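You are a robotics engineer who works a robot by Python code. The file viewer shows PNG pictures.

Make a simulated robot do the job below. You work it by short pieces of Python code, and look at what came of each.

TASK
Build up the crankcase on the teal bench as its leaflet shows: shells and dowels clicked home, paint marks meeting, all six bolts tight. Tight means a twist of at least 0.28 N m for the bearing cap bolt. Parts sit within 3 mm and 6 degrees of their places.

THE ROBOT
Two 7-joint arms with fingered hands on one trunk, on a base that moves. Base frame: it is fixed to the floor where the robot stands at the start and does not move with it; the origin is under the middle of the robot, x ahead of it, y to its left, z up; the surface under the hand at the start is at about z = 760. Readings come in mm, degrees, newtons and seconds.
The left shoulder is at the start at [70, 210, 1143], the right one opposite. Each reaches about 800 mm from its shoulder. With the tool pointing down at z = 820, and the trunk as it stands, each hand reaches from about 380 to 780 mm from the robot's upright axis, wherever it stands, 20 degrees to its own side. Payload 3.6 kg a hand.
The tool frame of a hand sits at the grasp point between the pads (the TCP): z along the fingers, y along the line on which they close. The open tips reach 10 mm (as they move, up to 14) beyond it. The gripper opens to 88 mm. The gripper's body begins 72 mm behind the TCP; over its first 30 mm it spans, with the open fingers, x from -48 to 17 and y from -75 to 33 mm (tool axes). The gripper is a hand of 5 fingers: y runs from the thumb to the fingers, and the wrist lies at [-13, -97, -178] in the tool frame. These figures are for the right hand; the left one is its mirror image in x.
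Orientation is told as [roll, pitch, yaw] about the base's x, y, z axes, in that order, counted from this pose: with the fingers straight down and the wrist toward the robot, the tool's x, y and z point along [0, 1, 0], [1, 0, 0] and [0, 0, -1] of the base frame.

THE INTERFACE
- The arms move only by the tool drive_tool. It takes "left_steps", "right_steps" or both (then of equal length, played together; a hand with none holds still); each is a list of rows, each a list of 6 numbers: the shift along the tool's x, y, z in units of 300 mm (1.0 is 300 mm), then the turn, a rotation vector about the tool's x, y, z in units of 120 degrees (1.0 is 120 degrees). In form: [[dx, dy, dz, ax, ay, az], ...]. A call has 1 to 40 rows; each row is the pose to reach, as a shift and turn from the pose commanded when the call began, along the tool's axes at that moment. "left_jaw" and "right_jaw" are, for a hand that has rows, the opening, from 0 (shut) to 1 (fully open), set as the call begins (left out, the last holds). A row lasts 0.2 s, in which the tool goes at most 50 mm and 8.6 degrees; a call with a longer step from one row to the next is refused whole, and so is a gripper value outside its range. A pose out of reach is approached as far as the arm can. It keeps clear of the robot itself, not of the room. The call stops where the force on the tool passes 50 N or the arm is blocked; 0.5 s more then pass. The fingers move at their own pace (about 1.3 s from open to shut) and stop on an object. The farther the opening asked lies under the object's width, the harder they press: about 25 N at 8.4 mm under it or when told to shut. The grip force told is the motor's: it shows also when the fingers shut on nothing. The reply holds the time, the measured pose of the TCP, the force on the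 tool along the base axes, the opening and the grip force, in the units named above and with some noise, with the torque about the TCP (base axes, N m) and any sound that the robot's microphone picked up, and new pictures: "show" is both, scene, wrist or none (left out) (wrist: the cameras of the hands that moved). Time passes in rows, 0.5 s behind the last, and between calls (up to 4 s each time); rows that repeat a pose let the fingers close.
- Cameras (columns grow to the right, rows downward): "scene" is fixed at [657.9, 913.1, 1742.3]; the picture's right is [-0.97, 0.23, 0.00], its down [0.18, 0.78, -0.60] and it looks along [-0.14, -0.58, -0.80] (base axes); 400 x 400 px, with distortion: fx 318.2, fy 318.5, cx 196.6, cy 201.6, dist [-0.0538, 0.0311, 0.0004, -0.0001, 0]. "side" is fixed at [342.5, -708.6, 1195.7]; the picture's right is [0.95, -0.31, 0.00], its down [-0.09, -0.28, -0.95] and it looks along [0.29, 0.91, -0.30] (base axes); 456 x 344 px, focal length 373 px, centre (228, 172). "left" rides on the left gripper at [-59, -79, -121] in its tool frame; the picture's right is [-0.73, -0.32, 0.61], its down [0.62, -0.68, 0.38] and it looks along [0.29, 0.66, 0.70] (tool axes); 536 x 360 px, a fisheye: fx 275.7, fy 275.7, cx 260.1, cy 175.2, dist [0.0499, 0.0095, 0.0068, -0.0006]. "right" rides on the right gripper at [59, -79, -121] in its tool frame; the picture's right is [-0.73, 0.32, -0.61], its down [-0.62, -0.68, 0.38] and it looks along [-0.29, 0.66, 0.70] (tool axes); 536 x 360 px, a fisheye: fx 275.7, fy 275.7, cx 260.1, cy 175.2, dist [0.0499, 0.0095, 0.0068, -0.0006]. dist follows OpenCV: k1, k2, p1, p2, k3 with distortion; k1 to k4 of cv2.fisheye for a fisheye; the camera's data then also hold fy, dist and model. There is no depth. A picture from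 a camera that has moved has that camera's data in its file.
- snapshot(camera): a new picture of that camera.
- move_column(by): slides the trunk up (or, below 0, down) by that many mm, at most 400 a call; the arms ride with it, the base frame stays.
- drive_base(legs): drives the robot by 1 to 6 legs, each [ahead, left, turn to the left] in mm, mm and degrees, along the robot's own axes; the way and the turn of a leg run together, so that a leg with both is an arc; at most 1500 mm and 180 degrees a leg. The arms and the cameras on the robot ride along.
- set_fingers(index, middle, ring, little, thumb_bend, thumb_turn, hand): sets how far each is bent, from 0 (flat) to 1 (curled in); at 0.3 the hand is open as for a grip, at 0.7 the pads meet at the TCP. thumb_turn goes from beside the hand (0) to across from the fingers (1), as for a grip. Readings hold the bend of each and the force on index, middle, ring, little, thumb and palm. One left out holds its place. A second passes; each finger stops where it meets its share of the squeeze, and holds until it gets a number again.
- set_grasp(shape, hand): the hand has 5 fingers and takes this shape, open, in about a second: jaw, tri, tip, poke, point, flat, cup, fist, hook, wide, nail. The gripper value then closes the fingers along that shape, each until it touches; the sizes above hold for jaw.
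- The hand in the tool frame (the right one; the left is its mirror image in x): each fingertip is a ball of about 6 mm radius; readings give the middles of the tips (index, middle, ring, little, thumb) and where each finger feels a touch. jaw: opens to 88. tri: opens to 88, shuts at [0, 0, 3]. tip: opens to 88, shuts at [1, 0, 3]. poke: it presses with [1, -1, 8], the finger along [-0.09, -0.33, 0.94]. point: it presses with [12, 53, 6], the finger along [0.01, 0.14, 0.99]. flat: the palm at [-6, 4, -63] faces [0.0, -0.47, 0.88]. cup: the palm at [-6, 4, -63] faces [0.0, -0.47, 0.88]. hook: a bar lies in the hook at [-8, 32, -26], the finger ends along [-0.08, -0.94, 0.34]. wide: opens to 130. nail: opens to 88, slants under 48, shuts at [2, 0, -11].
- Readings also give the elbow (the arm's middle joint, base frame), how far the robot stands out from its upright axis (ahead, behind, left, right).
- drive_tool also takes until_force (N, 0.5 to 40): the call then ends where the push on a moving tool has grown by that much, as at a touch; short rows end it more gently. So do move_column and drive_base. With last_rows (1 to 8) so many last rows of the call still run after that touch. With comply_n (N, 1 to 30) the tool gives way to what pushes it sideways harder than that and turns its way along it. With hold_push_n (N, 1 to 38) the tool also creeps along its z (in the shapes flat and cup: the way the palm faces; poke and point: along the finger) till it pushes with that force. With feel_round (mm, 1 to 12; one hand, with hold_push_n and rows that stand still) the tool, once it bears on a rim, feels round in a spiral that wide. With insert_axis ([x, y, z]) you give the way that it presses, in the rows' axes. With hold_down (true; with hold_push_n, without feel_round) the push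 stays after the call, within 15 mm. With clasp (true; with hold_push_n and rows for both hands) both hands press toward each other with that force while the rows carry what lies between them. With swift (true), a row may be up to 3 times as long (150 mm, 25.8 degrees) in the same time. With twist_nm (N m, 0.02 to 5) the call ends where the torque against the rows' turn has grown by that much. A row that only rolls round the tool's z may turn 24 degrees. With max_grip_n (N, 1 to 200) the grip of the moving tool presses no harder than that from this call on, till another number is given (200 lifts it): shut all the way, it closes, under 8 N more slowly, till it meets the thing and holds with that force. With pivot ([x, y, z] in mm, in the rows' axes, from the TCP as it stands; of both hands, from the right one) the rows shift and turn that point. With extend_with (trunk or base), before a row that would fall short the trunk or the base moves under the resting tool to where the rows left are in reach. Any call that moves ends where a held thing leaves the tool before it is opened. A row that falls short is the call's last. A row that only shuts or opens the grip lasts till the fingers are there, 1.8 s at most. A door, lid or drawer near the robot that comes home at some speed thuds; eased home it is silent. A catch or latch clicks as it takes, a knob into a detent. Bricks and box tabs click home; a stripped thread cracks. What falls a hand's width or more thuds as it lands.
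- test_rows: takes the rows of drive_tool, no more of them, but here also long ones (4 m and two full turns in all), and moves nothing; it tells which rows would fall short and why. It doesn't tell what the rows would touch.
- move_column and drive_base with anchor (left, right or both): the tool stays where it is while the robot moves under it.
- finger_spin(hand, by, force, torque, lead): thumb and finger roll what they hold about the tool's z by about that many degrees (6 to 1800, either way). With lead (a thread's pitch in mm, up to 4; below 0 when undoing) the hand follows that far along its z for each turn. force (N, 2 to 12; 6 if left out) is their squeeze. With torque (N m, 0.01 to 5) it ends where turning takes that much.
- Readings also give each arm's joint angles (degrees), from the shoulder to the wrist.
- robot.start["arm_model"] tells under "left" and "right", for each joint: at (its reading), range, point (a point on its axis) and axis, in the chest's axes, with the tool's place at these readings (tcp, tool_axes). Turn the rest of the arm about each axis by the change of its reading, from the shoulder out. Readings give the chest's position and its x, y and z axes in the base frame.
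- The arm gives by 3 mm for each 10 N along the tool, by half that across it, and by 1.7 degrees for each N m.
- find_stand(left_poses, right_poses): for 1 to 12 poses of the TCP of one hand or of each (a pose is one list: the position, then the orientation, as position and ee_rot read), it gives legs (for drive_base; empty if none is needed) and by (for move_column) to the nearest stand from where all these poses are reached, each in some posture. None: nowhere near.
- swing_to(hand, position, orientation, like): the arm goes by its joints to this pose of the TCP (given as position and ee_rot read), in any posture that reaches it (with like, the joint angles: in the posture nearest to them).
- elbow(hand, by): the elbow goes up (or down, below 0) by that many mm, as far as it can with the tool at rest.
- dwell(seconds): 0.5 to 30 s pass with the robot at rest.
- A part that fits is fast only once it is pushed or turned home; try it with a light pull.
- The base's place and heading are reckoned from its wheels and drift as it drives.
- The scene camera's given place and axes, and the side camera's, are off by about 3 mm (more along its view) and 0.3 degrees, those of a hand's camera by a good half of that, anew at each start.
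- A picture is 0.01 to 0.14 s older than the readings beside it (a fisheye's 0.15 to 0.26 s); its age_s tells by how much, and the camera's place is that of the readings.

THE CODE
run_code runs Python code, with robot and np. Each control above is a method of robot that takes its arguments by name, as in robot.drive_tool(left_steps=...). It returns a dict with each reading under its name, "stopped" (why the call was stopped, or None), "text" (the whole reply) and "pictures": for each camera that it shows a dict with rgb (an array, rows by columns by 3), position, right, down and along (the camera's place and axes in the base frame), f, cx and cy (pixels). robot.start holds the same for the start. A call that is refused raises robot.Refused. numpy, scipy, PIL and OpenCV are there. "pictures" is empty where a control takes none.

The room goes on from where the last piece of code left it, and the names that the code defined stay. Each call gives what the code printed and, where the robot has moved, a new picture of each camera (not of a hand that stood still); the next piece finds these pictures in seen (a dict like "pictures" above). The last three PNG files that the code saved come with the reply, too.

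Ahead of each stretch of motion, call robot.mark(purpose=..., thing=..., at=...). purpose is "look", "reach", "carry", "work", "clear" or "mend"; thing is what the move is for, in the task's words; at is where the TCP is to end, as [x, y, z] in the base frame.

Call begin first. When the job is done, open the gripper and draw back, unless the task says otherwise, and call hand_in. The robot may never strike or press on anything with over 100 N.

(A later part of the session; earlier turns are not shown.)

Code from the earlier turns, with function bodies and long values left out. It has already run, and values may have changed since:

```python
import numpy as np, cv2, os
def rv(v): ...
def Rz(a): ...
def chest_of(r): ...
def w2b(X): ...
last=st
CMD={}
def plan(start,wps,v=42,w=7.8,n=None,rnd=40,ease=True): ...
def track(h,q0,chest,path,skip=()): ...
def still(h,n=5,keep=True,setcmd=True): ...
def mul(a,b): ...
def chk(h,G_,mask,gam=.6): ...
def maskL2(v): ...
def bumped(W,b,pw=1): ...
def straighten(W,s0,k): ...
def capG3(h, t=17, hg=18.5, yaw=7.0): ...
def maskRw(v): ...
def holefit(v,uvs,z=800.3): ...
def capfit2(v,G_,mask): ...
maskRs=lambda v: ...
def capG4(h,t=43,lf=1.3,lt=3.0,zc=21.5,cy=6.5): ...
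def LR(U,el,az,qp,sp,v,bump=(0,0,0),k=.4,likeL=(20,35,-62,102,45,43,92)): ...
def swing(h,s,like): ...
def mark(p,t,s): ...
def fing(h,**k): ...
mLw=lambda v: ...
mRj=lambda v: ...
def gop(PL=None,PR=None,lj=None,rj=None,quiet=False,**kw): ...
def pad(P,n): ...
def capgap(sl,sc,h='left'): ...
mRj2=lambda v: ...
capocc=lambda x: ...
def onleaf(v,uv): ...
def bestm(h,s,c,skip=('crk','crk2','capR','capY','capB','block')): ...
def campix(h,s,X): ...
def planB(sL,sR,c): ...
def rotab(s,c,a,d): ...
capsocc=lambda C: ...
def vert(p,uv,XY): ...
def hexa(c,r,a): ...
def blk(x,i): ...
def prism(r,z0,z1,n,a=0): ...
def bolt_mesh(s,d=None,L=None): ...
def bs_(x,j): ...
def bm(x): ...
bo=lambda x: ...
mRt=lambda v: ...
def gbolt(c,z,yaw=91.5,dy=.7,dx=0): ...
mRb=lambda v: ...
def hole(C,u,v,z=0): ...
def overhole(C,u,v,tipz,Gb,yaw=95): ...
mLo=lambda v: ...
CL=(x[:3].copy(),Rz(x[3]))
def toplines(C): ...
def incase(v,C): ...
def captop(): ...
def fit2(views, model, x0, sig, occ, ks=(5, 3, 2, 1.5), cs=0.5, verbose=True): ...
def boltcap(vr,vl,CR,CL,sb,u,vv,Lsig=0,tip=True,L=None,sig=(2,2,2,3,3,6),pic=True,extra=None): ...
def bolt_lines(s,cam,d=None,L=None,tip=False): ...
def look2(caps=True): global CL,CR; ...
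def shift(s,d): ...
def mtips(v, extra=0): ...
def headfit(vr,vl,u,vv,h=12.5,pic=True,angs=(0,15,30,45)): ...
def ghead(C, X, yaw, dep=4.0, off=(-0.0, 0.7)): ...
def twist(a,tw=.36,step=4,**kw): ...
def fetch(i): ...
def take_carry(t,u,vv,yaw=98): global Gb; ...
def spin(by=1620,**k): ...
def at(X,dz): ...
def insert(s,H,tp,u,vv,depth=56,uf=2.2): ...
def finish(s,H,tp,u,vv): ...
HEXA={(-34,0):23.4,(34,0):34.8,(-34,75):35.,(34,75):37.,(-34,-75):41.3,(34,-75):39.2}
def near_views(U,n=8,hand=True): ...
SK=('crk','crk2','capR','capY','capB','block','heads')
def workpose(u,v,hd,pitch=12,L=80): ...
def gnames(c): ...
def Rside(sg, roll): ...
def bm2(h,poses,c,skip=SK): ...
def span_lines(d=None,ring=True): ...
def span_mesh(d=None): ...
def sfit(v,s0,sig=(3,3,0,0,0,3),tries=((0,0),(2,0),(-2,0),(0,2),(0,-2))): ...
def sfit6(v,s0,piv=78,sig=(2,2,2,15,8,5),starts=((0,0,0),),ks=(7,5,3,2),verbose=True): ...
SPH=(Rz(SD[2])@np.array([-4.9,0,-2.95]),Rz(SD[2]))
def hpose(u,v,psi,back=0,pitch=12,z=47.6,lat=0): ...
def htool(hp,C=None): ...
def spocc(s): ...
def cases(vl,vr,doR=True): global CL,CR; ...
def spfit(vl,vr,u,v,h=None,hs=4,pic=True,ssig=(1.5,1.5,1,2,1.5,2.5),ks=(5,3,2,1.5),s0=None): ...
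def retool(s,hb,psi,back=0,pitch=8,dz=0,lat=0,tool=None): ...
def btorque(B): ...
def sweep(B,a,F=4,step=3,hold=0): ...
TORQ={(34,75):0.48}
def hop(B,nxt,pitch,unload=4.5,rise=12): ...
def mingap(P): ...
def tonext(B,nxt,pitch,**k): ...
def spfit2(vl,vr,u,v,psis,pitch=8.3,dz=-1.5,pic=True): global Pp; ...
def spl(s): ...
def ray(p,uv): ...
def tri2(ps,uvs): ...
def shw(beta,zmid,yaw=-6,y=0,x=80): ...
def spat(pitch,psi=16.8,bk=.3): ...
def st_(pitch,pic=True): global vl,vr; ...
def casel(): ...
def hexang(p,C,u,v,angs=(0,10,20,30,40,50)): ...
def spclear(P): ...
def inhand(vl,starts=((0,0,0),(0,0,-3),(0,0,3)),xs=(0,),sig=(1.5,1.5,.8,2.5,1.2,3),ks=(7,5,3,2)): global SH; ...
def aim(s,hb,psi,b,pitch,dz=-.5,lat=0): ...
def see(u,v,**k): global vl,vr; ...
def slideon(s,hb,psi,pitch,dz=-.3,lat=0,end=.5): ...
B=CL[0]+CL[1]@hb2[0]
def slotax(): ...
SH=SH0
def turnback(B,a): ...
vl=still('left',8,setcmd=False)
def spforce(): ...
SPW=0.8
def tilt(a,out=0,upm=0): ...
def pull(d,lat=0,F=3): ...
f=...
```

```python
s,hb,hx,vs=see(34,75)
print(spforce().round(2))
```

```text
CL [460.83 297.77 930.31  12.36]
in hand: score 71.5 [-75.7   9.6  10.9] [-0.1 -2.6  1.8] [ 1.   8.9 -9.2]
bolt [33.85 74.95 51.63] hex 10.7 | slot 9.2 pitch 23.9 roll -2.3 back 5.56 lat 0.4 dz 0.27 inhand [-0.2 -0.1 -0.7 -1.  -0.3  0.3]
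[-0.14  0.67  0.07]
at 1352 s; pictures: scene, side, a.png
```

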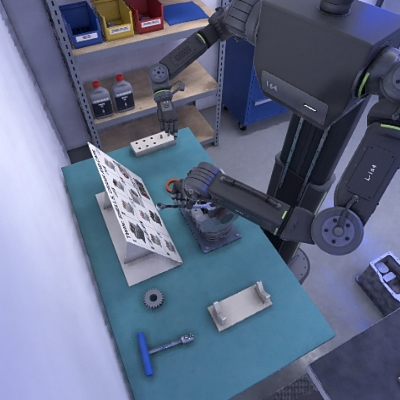

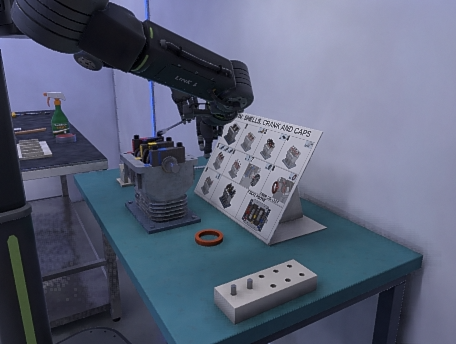

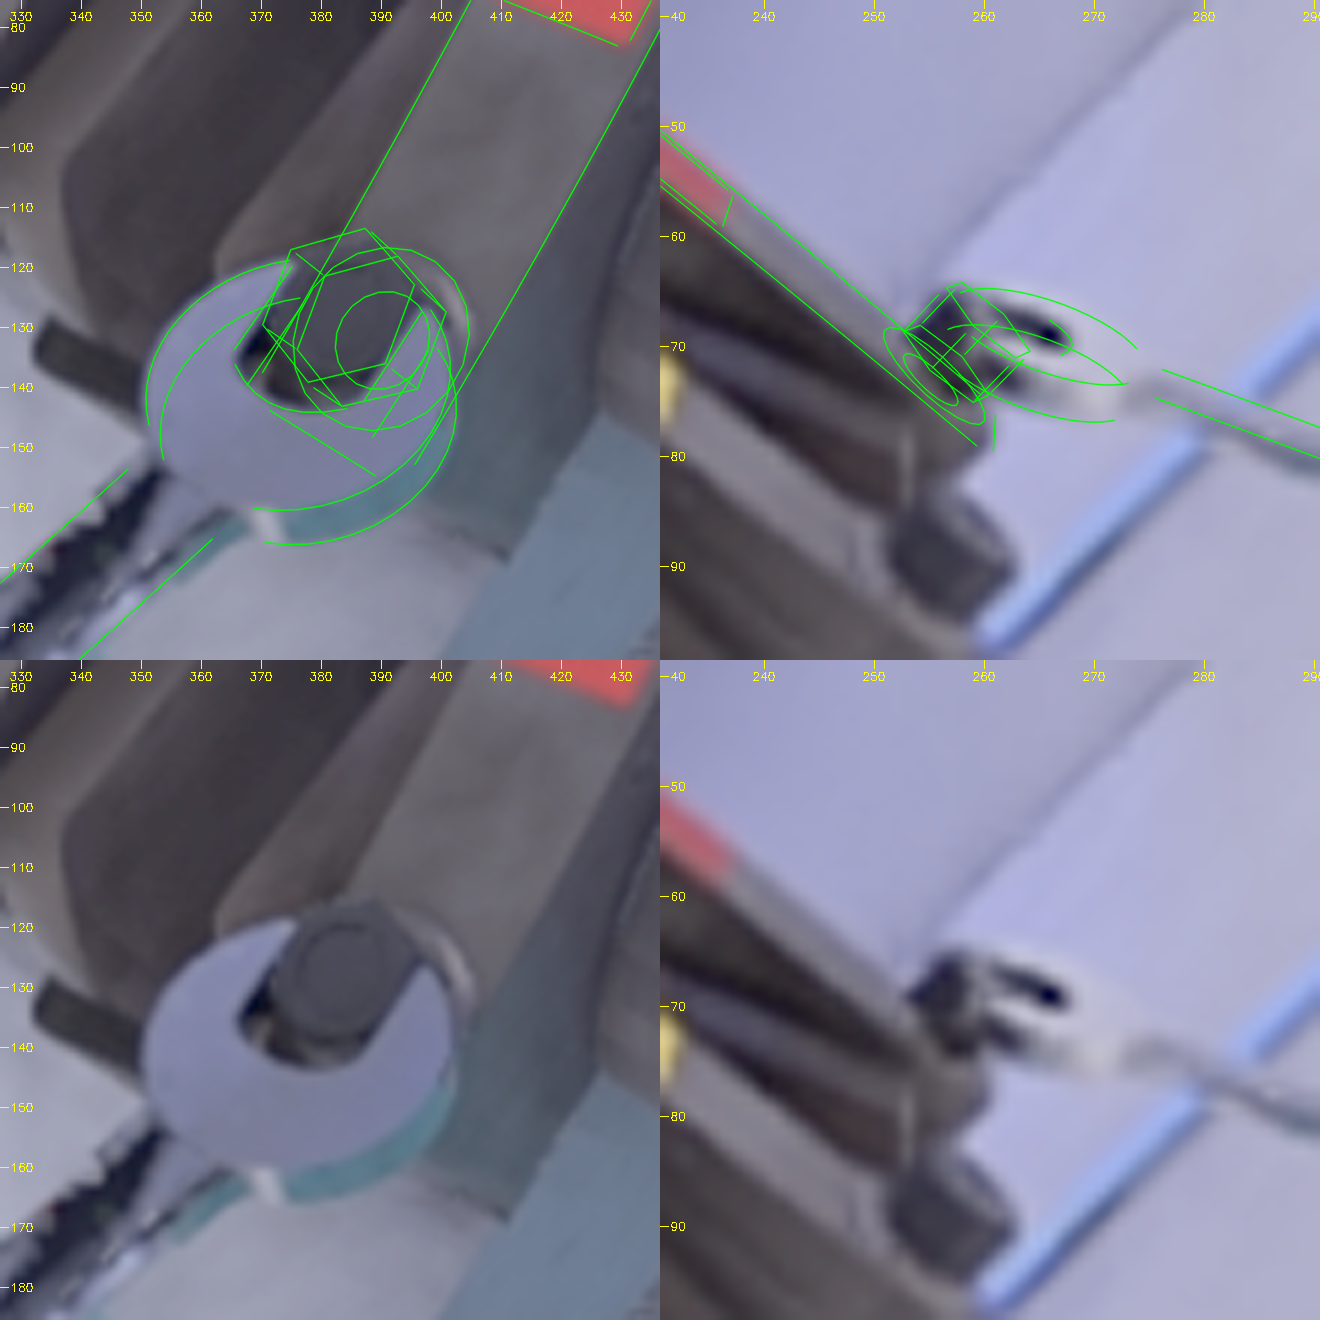

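```python
def hop2(nxt,pitch,out=13,rise=10,psi=None):
    c=CMD['left'];ax=slotax()
    P=[(c[0]+out*.45*ax,c[1]),(c[0]+out*ax,c[1])];c2=(c[0]+(out+5)*ax+[0,0,rise*.8],c[1])
    pre=htool(hpose(*nxt,HEXA[nxt] if psi is None else psi,21,pitch,z=48.0))
    d=mul(mul(pre,SH),SPH)[1][:,0]
    P+=plan(P[-1],[c2,(pre[0]+4*d+[0,0,rise],pre[1]),pre],26,7.5,None,8,False)
    return P,pre
P,pre=hop2((-34,75),13)
print(len(P),mingap(P[1:]),spclear(P),track('left',last['left_joint angles'],chest_of(last),P,SK),w2b(pre[0]).round(1))
def sweepcheck(nxt,pitch,a0,a1=4):
    P=[htool(hpose(*nxt,a,1,pitch)) for a in np.linspace(a0,a1,8)];H=dict(HEXA);HEXA.pop(nxt);g=mingap(P);HEXA.clear();HEXA.update(H)
    return g,spclear(P)
for k,pt in (((-34,75),13),((34,0),8),((-34,0),13),((34,-75),8),((-34,-75),13)): print(k,sweepcheck(k,pt,HEXA[k]))
```

```text
7 2.9 (1, 'heads') {'worst': (92, 'case', 6), 'jm': 18, 'err': np.float64(0.3), 'q': array([ 41.,  30., -74., 110.,  58., -60., -24.])} [  56.9  118.3 1002.6]
(-34, 75) (np.float64(3.7), (-5, 'heads'))
(34, 0) (np.float64(49.1), (-5, 'heads'))
(-34, 0) (np.float64(3.7), (-5, 'heads'))
(34, -75) (np.float64(49.0), (-5, 'heads'))
(-34, -75) (np.float64(3.7), (-5, 'heads'))
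at 1352 s; pictures: none, as the robot has not moved
```

```python
mark('carry','spanner',pre)
r=gop(PL=P[:2],until_force=3,quiet=True);print(r['stopped'],r['left_force'])
if not r['stopped']:
    r=gop(PL=P[2:])
    s,hb,hx,vs=see(-34,75)
    print(hexang(vl,CL,34,75),hexang(vl,CL,-34,75),spforce().round(2))
```

```text
None [0.0, -0.1, -0.3]
t 1354.6 stopped: None
left pos [ 492.1  420.7 1001.2] bench [  57.   116.5 1001.2] rot [3.2, 3.0, -64.3] F [-0.8, -0.4, -1.5] T [-0.01, 0.01, 0.0] w 6.1 gf 10.3 ff [6.6, 2.0, 2.4, 0.1, 10.7, 0.1] 
   q [40.4, 30.3, -73.5, 110.3, 57.0, -60.3, -23.9] clear 46.0 heads
   left_touch : [[-4.9, 5.0, 4.4], [8.5, 3.5, 2.3], [22.6, 1.7, -0.5], None, [0.1, -8.2, 1.9]]
   left joints allow a turn about the tool's z of : [180.0, -90.0]
CL [461.06 298.32 930.52  12.54]
in hand: score 62.8 [-75.5  11.9  10.2] [-0.2 -2.2  1.5] [  1.4   8.7 -10.6]
bolt [-33.97  75.36  51.62] hex 35.7 | slot 37.3 pitch 13.0 roll -0.1 back 18.84 lat -4.44 dz -0.86 inhand [-0.2 -0.8 -0.7 -0.1 -0.2 -0.1]
[(np.float64(38.5), np.float64(6.1)), (np.float64(37.6), np.float64(13.8)), (np.float64(37.4), np.float64(9.2))] [(np.float64(38.5), np.float64(35.1)), (np.float64(36.8), np.float64(37.9)), (np.float64(35.0), np.float64(41.2))] [-0.36 -0.11 -0.08]
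at 1355 s; pictures: scene, left, side, a.png
```

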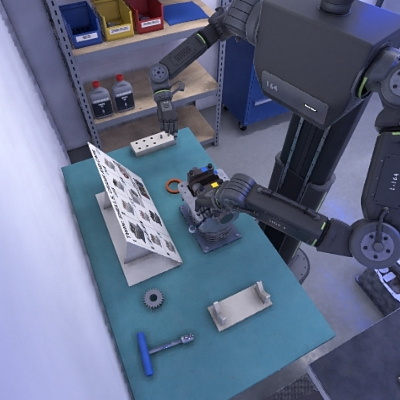

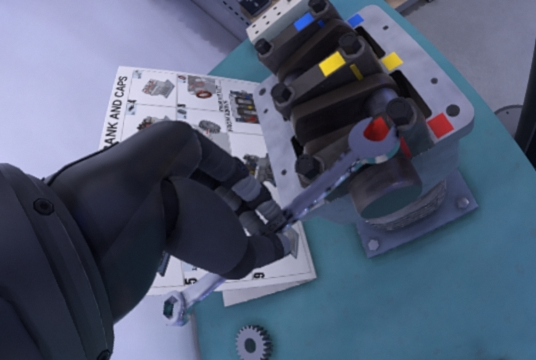

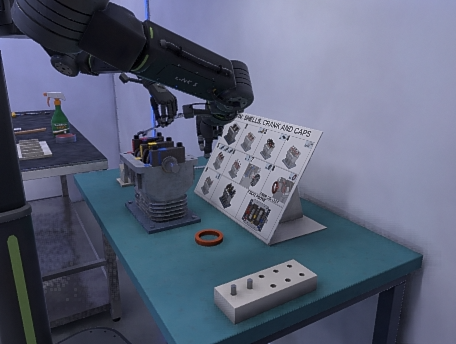

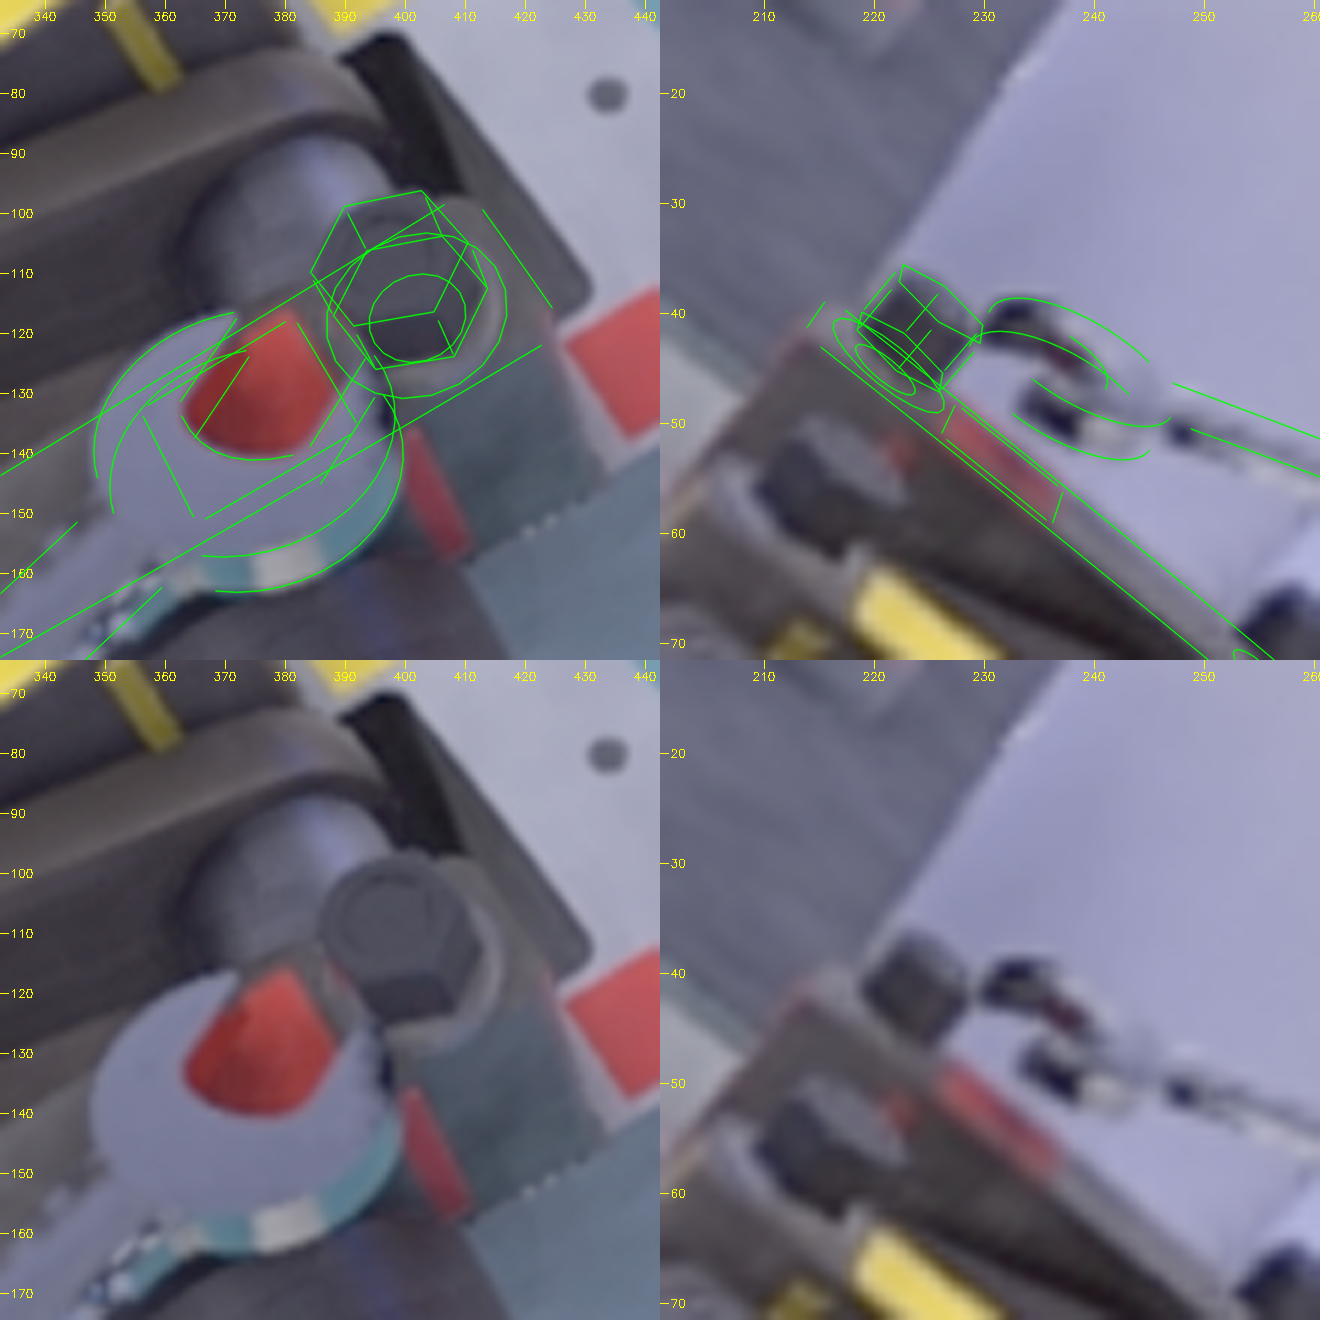

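```python
def slideon(s,hb,psi,pitch,dz=-.3,lat=0,end=1.2):
    tool0=CMD['left'];P=[retool(s,hb,psi,b,pitch,dz,lat,tool=tool0) for b in (18.5,16,12.5,9,5.5,2.8,end)]
    mark('work','bearing cap bolt',P[-1]);r=gop(PL=P,until_force=2.5,quiet=True);print('slide:',r['stopped'],r['left_force']);return r
r=slideon(s,hb,35.7,13)
s,hb,hx,vs=see(-34,75);print(spforce().round(2),last['left_finger forces'])
```

```text
slide: None [1.4, 0.1, -0.4]
CL [461.46 298.69 930.07  12.52]
in hand: score 63.6 [-75.2  11.7  10.7] [-0.2 -3.1  1.4] [  0.3   9.2 -11.1]
bolt [-34.06  75.    51.68] hex 38.3 | slot 37.0 pitch 13.6 roll -1.7 back 1.83 lat 0.06 dz -0.64 inhand [-0.1  0.3  0.2 -0.3 -0.7  0.5]
[ 1.08 -0.29  0.02] [6.7, 2.2, 1.8, 0.1, 10.4, 0.0]
at 1357 s; pictures: scene, left, side, a.png
```

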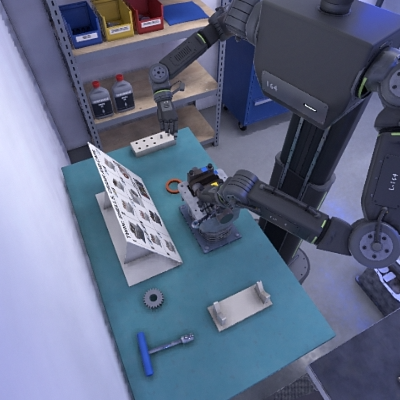

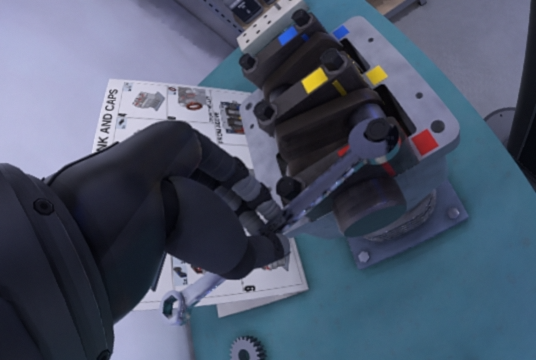

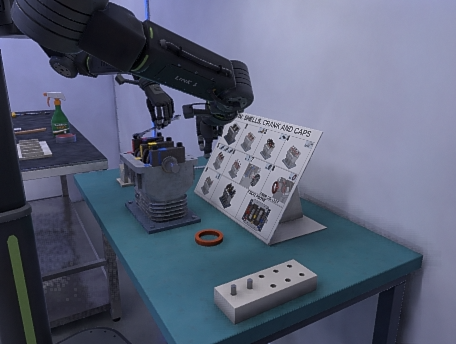

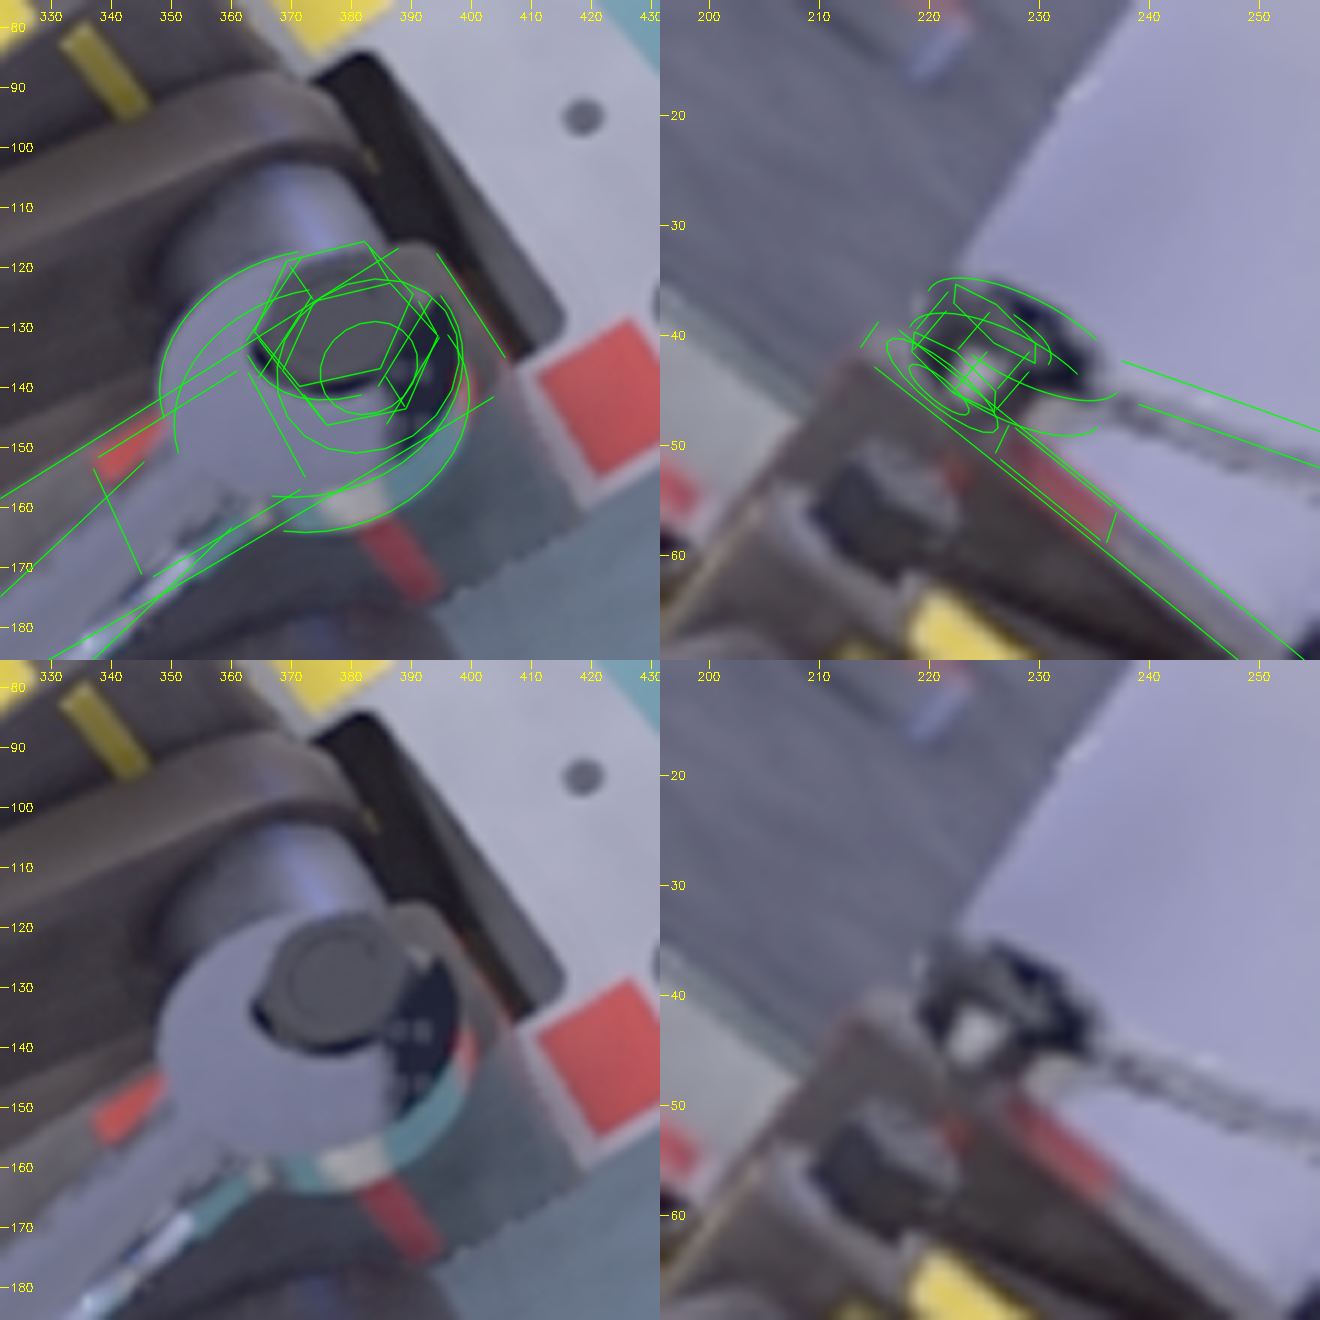

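```python
B=mul(CL,hb)[0]
c=CMD['left'];mark('work','bearing cap bolt',(B+Rz(-32)@(c[0]-B),c[1]))
r=sweep(B,32,F=6.3,step=4,hold=2);t=btorque(B)
s,hb,hx,vs=see(-34,75,h=9);t=btorque(B);print(spforce().round(2))
```

```text
turned 32.2 None F [-0.3, 5.1, -0.5] T [0.02, 0.0, 0.1] []
torque 0.544 (lever part 0.444 Tz 0.1 ) radial -0.54 Fz -0.28 ff [5.5, 1.0, 0.1, 0.0, 12.1, 0.0] None
CL [461.59 296.72 930.39  12.5 ]
in hand: score 65.3 [-75.   14.7  10.2] [-0.8 -4.3  1.3] [  0.4   8.9 -14.3]
bolt [-34.07  75.03  51.5 ] hex 9.3 | slot 7.7 pitch 12.7 roll -0.6 back 1.47 lat 0.49 dz -0.54 inhand [-0.2 -0.  -0.8  0.8  0.1  0.1]
torque 0.526 (lever part 0.456 Tz 0.07 ) radial -0.08 Fz -0.82 ff [5.5, 0.8, 0.0, 0.0, 12.1, 0.0] None
[ 1.54  5.42 -0.37]
at 1360 s; pictures: scene, left, side, a.png
```

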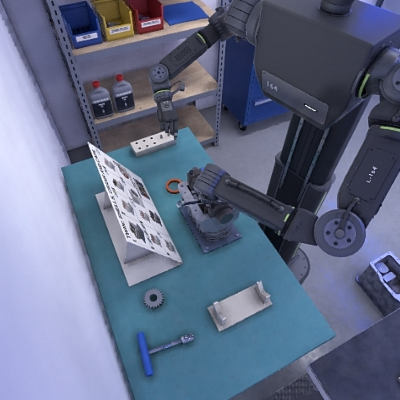

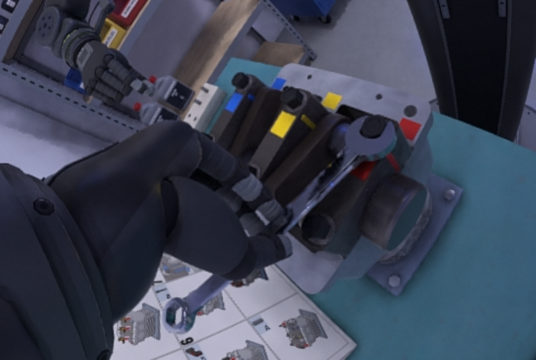

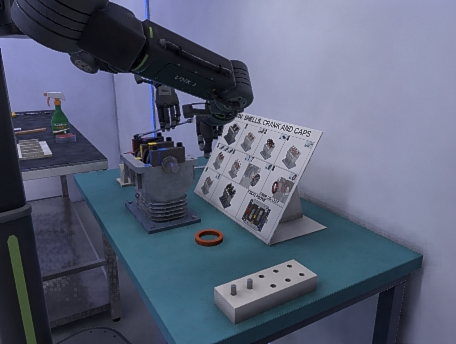

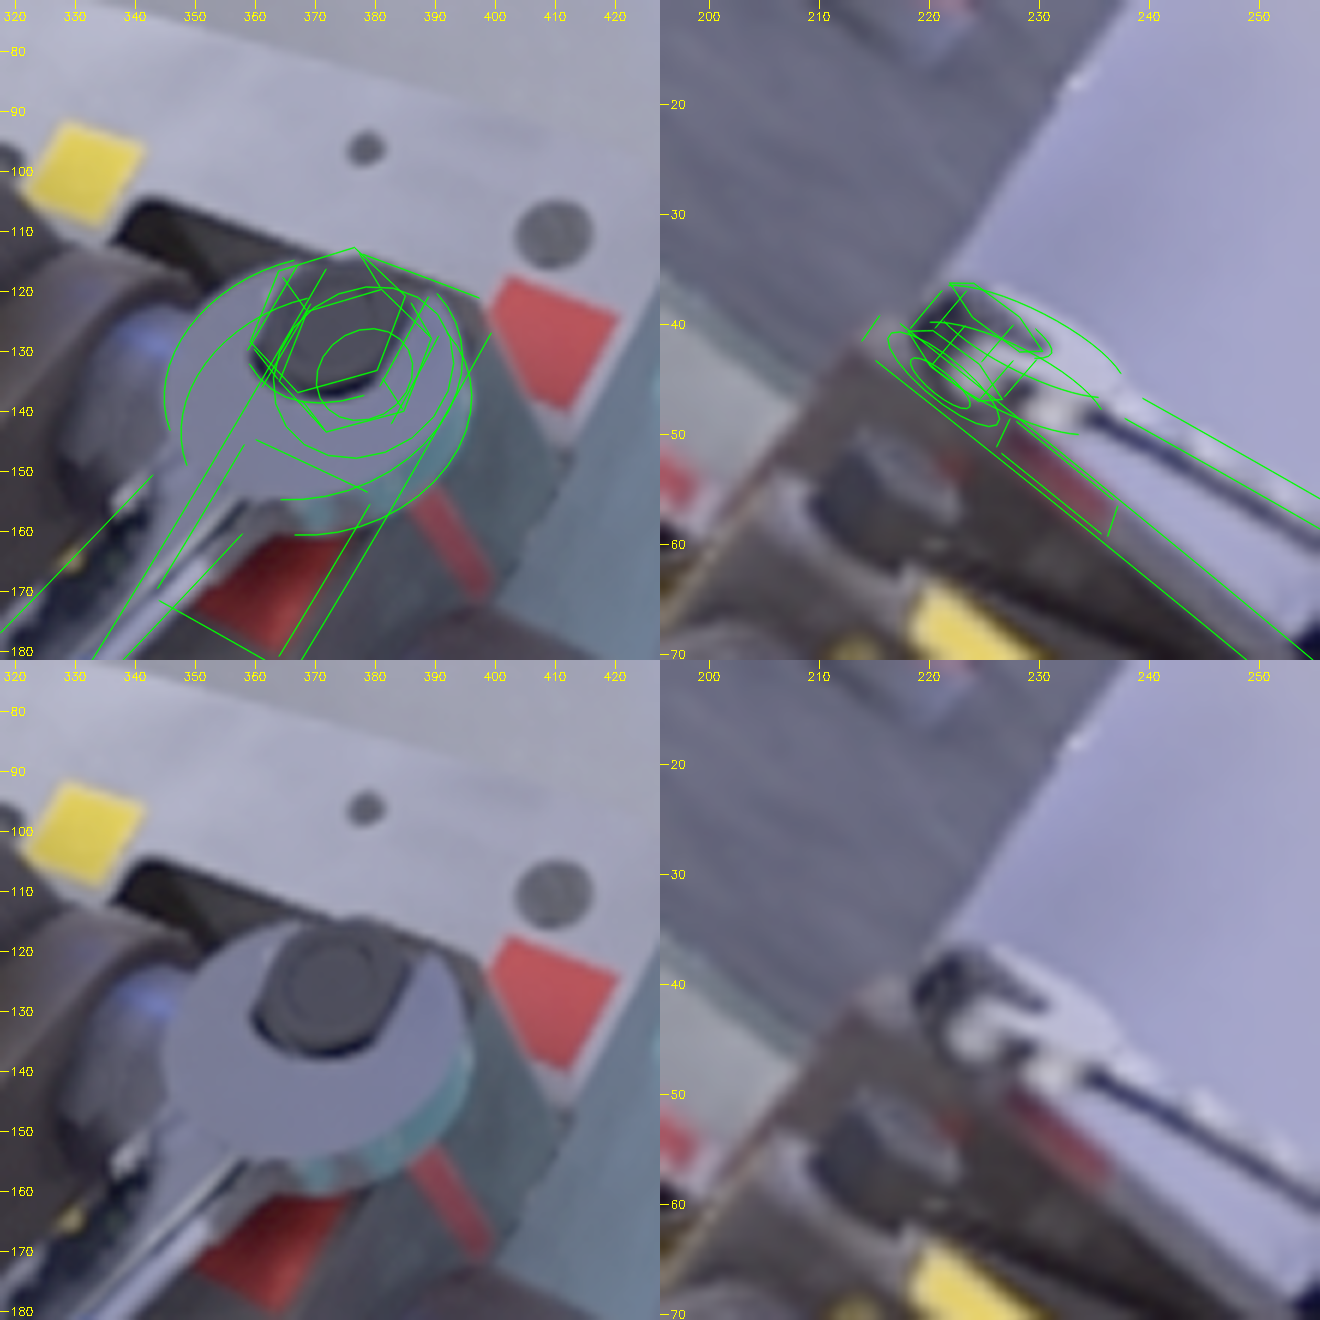

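```python
TORQ[(-34,75)]=.53;HEXA[(-34,75)]=8
def fixax(s):
    global AX
    AX=mul(mul(CL,s),SPH)[1][:,0]
fixax(s)
def spforce():
    F=np.array(last.get('left_mean force',last['left_force']))-np.array([0,0,-SPW]);la=np.cross([0,0,1],AX);la/=np.linalg.norm(la)
    return np.array([F@AX,F@la,F@np.cross(AX,la)])
def ease(d=0,a=0,tl=0,F=3.5):
    # out along the slot by d, turn back by a about the bolt, tilt up by tl
    global AX
    c=CMD['left'];la=np.cross([0,0,1],AX);la/=np.linalg.norm(la);Hc=B-[0,0,3.8];R=rv(-tl*la);AX=R@AX;R=Rz(a)@R
    t=(Hc+R@(c[0]-Hc)+d*AX,R@c[1]);r=gop(PL=[t,t,t],quiet=True,**({'until_force':F} if F else {}));f=spforce()
    print('out',round(d,2),'back',round(a,2),'tilt',tl,r['stopped'],f.round(2),r['left_torque'],r['left_finger forces'],r.get('sound'));return f
mark('clear','bearing cap bolt',(CMD['left'][0]+6*AX,CMD['left'][1]))
f=ease(0,4.0,0,None)
tot=0
for i in range(5):
    f=ease(1.0,float(np.clip(f[1]*.5,-.5,.6)));tot+=1
    if last['stopped'] or f[0]<-4.6: break
```

```text
out 0 back 4.0 tilt 0 None [0.14 0.3  0.  ] [-0.01, -0.03, -0.01] [6.8, 1.9, 0.9, 0.0, 9.4, 0.0] None
out 1.0 back 0.15 tilt 0 None [-1.3  -0.22 -0.23] [-0.03, -0.05, 0.01] [6.9, 1.9, 1.4, 0.0, 9.5, 0.0] None
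out 1.0 back -0.11 tilt 0 None [-1.66 -0.83 -0.09] [-0.01, -0.01, 0.01] [7.0, 1.9, 1.4, 0.0, 9.5, 0.0] None
out 1.0 back -0.41 tilt 0 None [-3.69  0.18 -0.56] [-0.02, 0.01, 0.01] [6.7, 1.9, 1.4, 0.1, 9.6, 0.0] None
out 1.0 back 0.09 tilt 0 None [-4.63  0.89 -0.24] [-0.05, 0.01, 0.01] [6.5, 2.0, 1.4, 0.0, 9.7, 0.1] None
at 1364 s; pictures: scene, left, side
```

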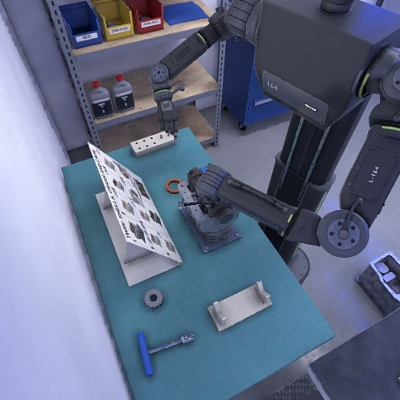

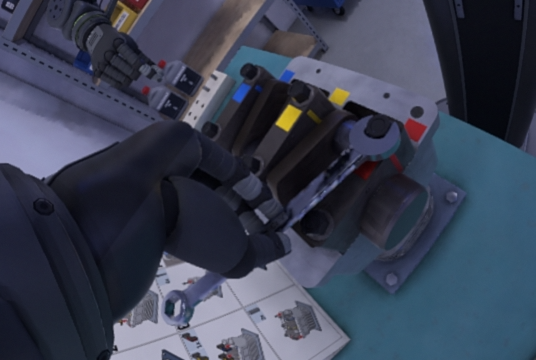

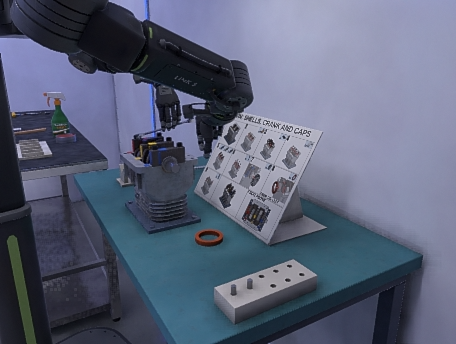

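```python
s,hb,hx,vs=see(-34,75,pic=False);print(spforce().round(2),last['left_finger forces'])
```

```text
CL [461.61 297.01 930.35  12.44]
in hand: score 69.2 [-76.8  12.8  10.2] [-2.  -3.1  1. ] [  0.5   9.  -12. ]
bolt [-33.91  75.18  51.62] hex 5.2 | slot 9.3 pitch 13.0 roll -0.9 back 1.59 lat 0.42 dz -0.59 inhand [-0.5 -0.5 -1.2  0.2 -0.3  0.2]
[-5.03  0.8   0.07] [6.2, 1.9, 1.8, 0.0, 9.9, 0.0]
at 1365 s; pictures: scene, side
```

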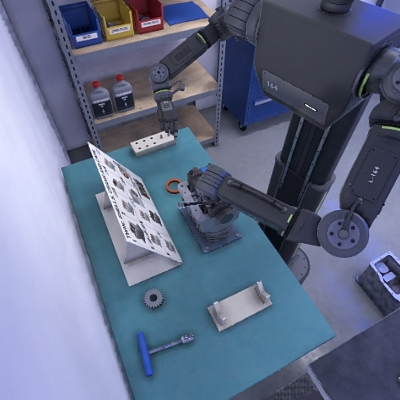

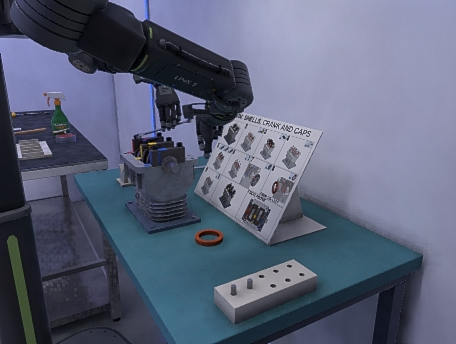

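```python
for i in range(4):
    f=spforce();f=ease(float(np.clip((f[0]+4.3)*.6,-.3,1.)),0,4)
    if last['stopped'] or f[0]>-1.5: break
```

```text
out -0.3 back 0 tilt 4 None [-3.39  1.57  0.23] [-0.02, 0.01, -0.01] [6.1, 1.9, 1.7, 0.1, 10.0, 0.0] None
out 0.55 back 0 tilt 4 None [-0.94  0.28  0.12] [-0.01, -0.03, -0.01] [6.4, 2.0, 1.8, 0.0, 10.0, 0.1] None
at 1367 s; pictures: scene, left, side
```

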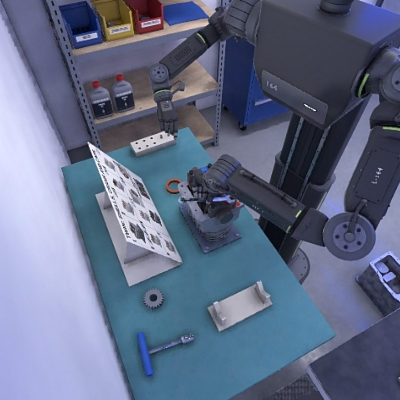

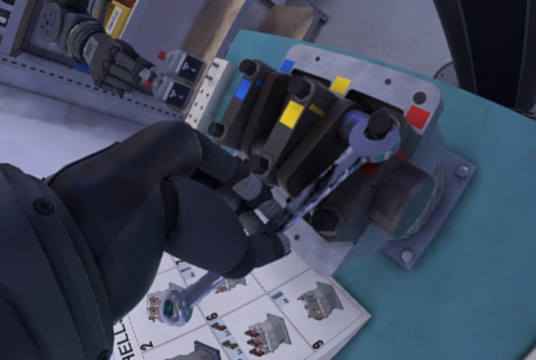

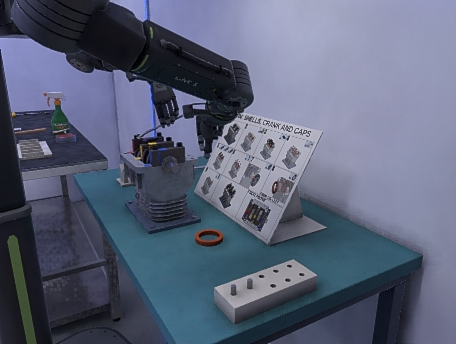

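```python
def onward(nxt,pitch,out=15):
    global P,pre,vl
    vl=still('left',8);inhand(vl)
    P,pre=hop2(nxt,pitch,out=out);g=mingap(P[1:]);tr=track('left',last['left_joint angles'],chest_of(last),P,SK);print(len(P),g,tr)
    assert g>1.5 and tr['worst'][0]>25 and tr['err']<2
    mark('carry','spanner',pre)
    r=gop(PL=P[:2],until_force=3,quiet=True);print(r['stopped'],r['left_force'])
    if r['stopped']: return None
    gop(PL=P[2:]);o=see(*nxt);print(hexang(vl,CL,*nxt));return o
s,hb,hx,vs=onward((34,0),12)
```

```text
in hand: score 56.2 [-76.2  12.5  10.6] [-1.3 -3.   0.9] [  1.    9.4 -11.7]
7 4.6 {'worst': (99, 'case', 6), 'jm': 16, 'err': np.float64(0.2), 'q': array([ 47.,  11., -75.,  87.,  63., -61., -31.])}
None [0.4, -0.4, -0.5]
t 1370.1 stopped: None
left pos [577.4 362.2 999.8] bench [127.8  41.  999.8] rot [1.8, 3.0, -67.3] F [-0.2, -0.5, -1.7] T [-0.05, 0.01, -0.02] w 5.6 gf 10.0 ff [5.7, 1.6, 2.0, 0.0, 9.3, 0.0] 
   q [47.2, 11.2, -74.8, 87.3, 62.8, -60.9, -30.4] clear 84.0 heads
   left_touch : [[-3.8, 4.3, 4.8], [7.9, 3.4, 4.9], [23.7, 1.1, -1.0], None, [1.1, -7.5, 1.1]]
   left joints allow a turn about the tool's z of : [70.0, -70.0]
CL [460.89 298.24 929.74  12.64]
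in hand: score 73.1 [-75.8   8.6  13. ] [-0.6 -3.2  1.2] [ 1.  11.  -8.9]
bolt [ 3.388e+01 -2.000e-02  5.178e+01] hex 35.7 | slot 32.4 pitch 13.5 roll -0.4 back 22.51 lat 2.86 dz -3.81 inhand [-0.5 -0.4 -1.  -0.2 -0.  -0. ]
[(np.float64(42.1), np.float64(38.1)), (np.float64(42.0), np.float64(40.9)), (np.float64(41.1), np.float64(35.5))]
at 1371 s; pictures: scene, left, side, a.png
```

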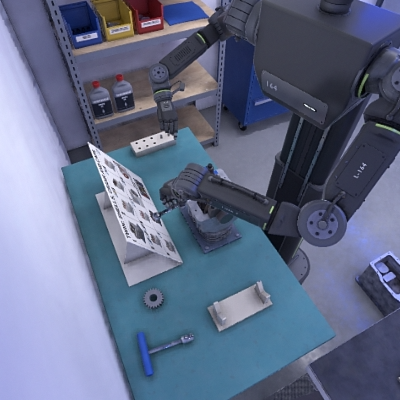

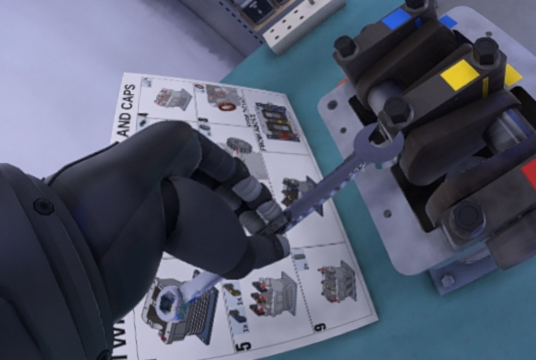

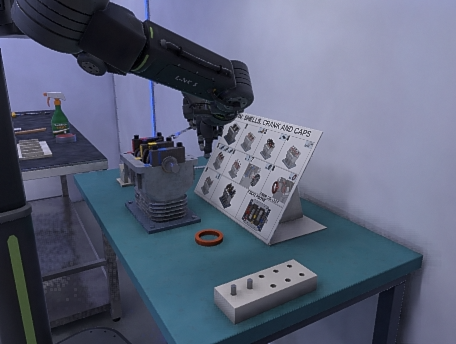

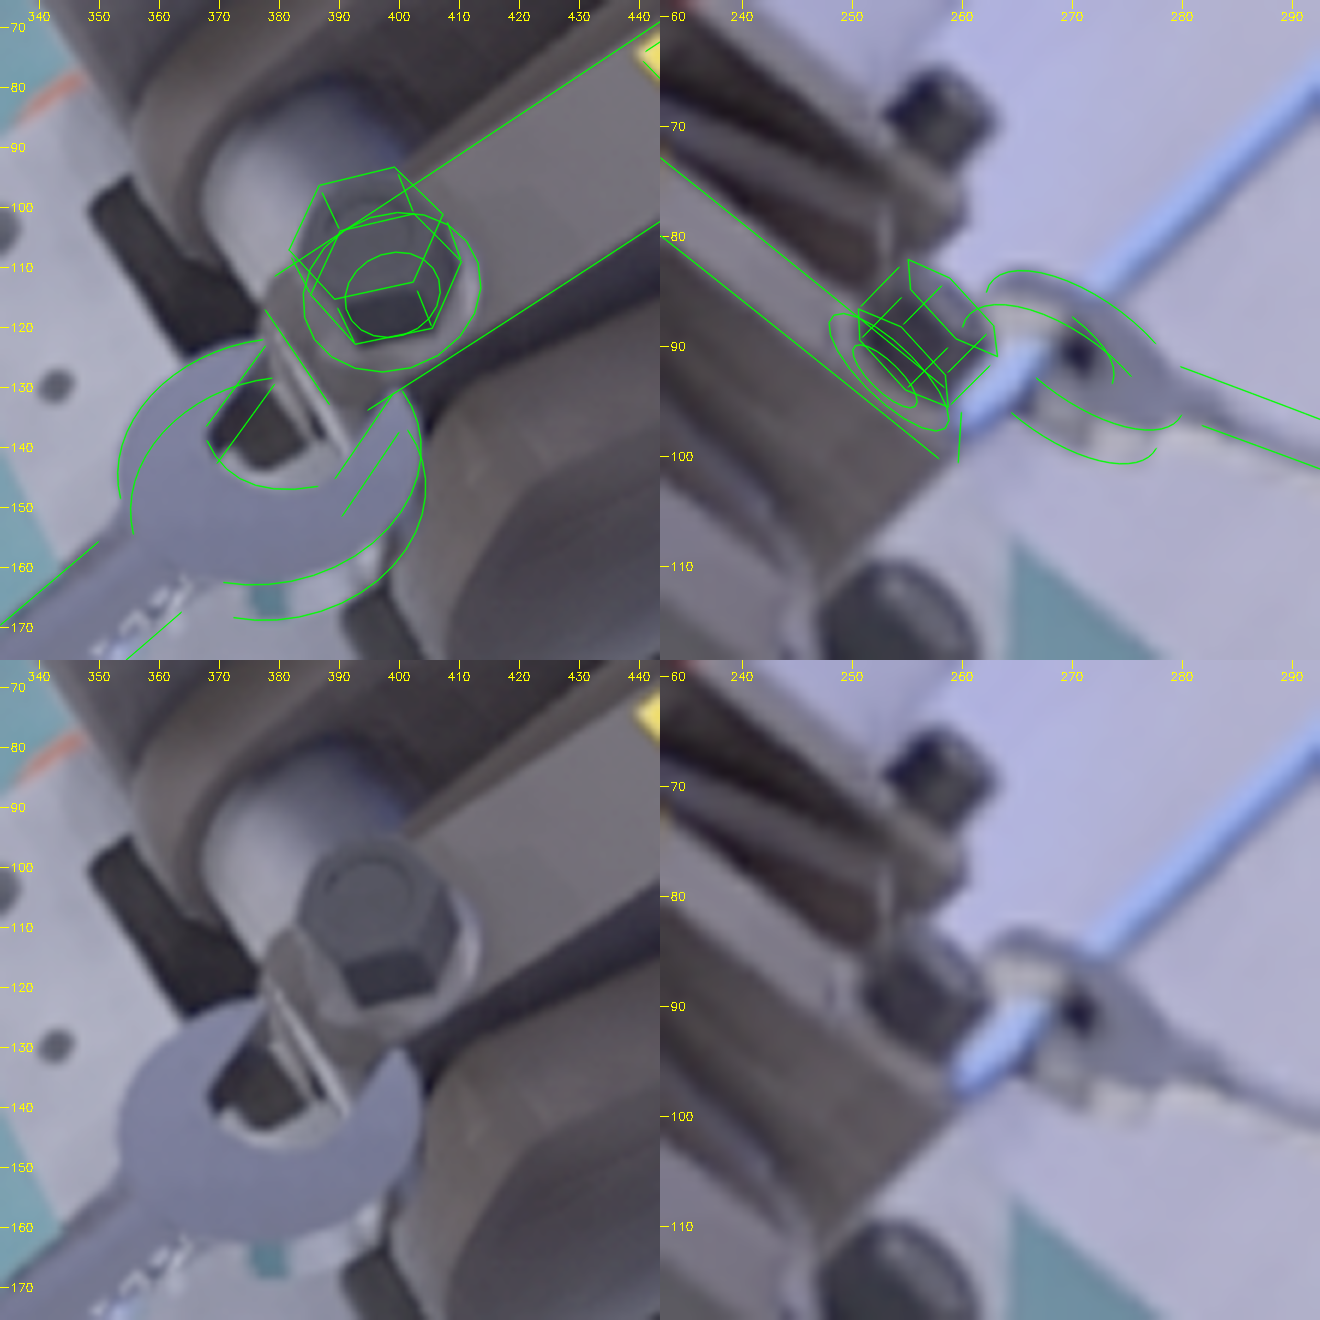

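```python
r=slideon(s,hb,36.5,12)
s,hb,hx,vs=see(34,0);fixax(s);print(spforce().round(2),last['left_finger forces'])
```

```text
slide: None [0.3, 1.3, -0.9]
CL [461.22 298.03 929.57  12.51]
in hand: score 70.5 [-75.8   7.9  13. ] [-0.5 -3.5  1.2] [ 0.4 11.1 -8.6]
bolt [33.95 -0.06 51.83] hex 35.8 | slot 36.3 pitch 12.0 roll -0.1 back 1.38 lat 0.61 dz -0.34 inhand [-0.5 -0.7 -1.4  0.3 -0.1 -0.1]
[ 0.98  0.04 -0.27] [5.8, 1.5, 1.6, 0.0, 9.0, 0.0]
at 1373 s; pictures: scene, left, side, a.png
```

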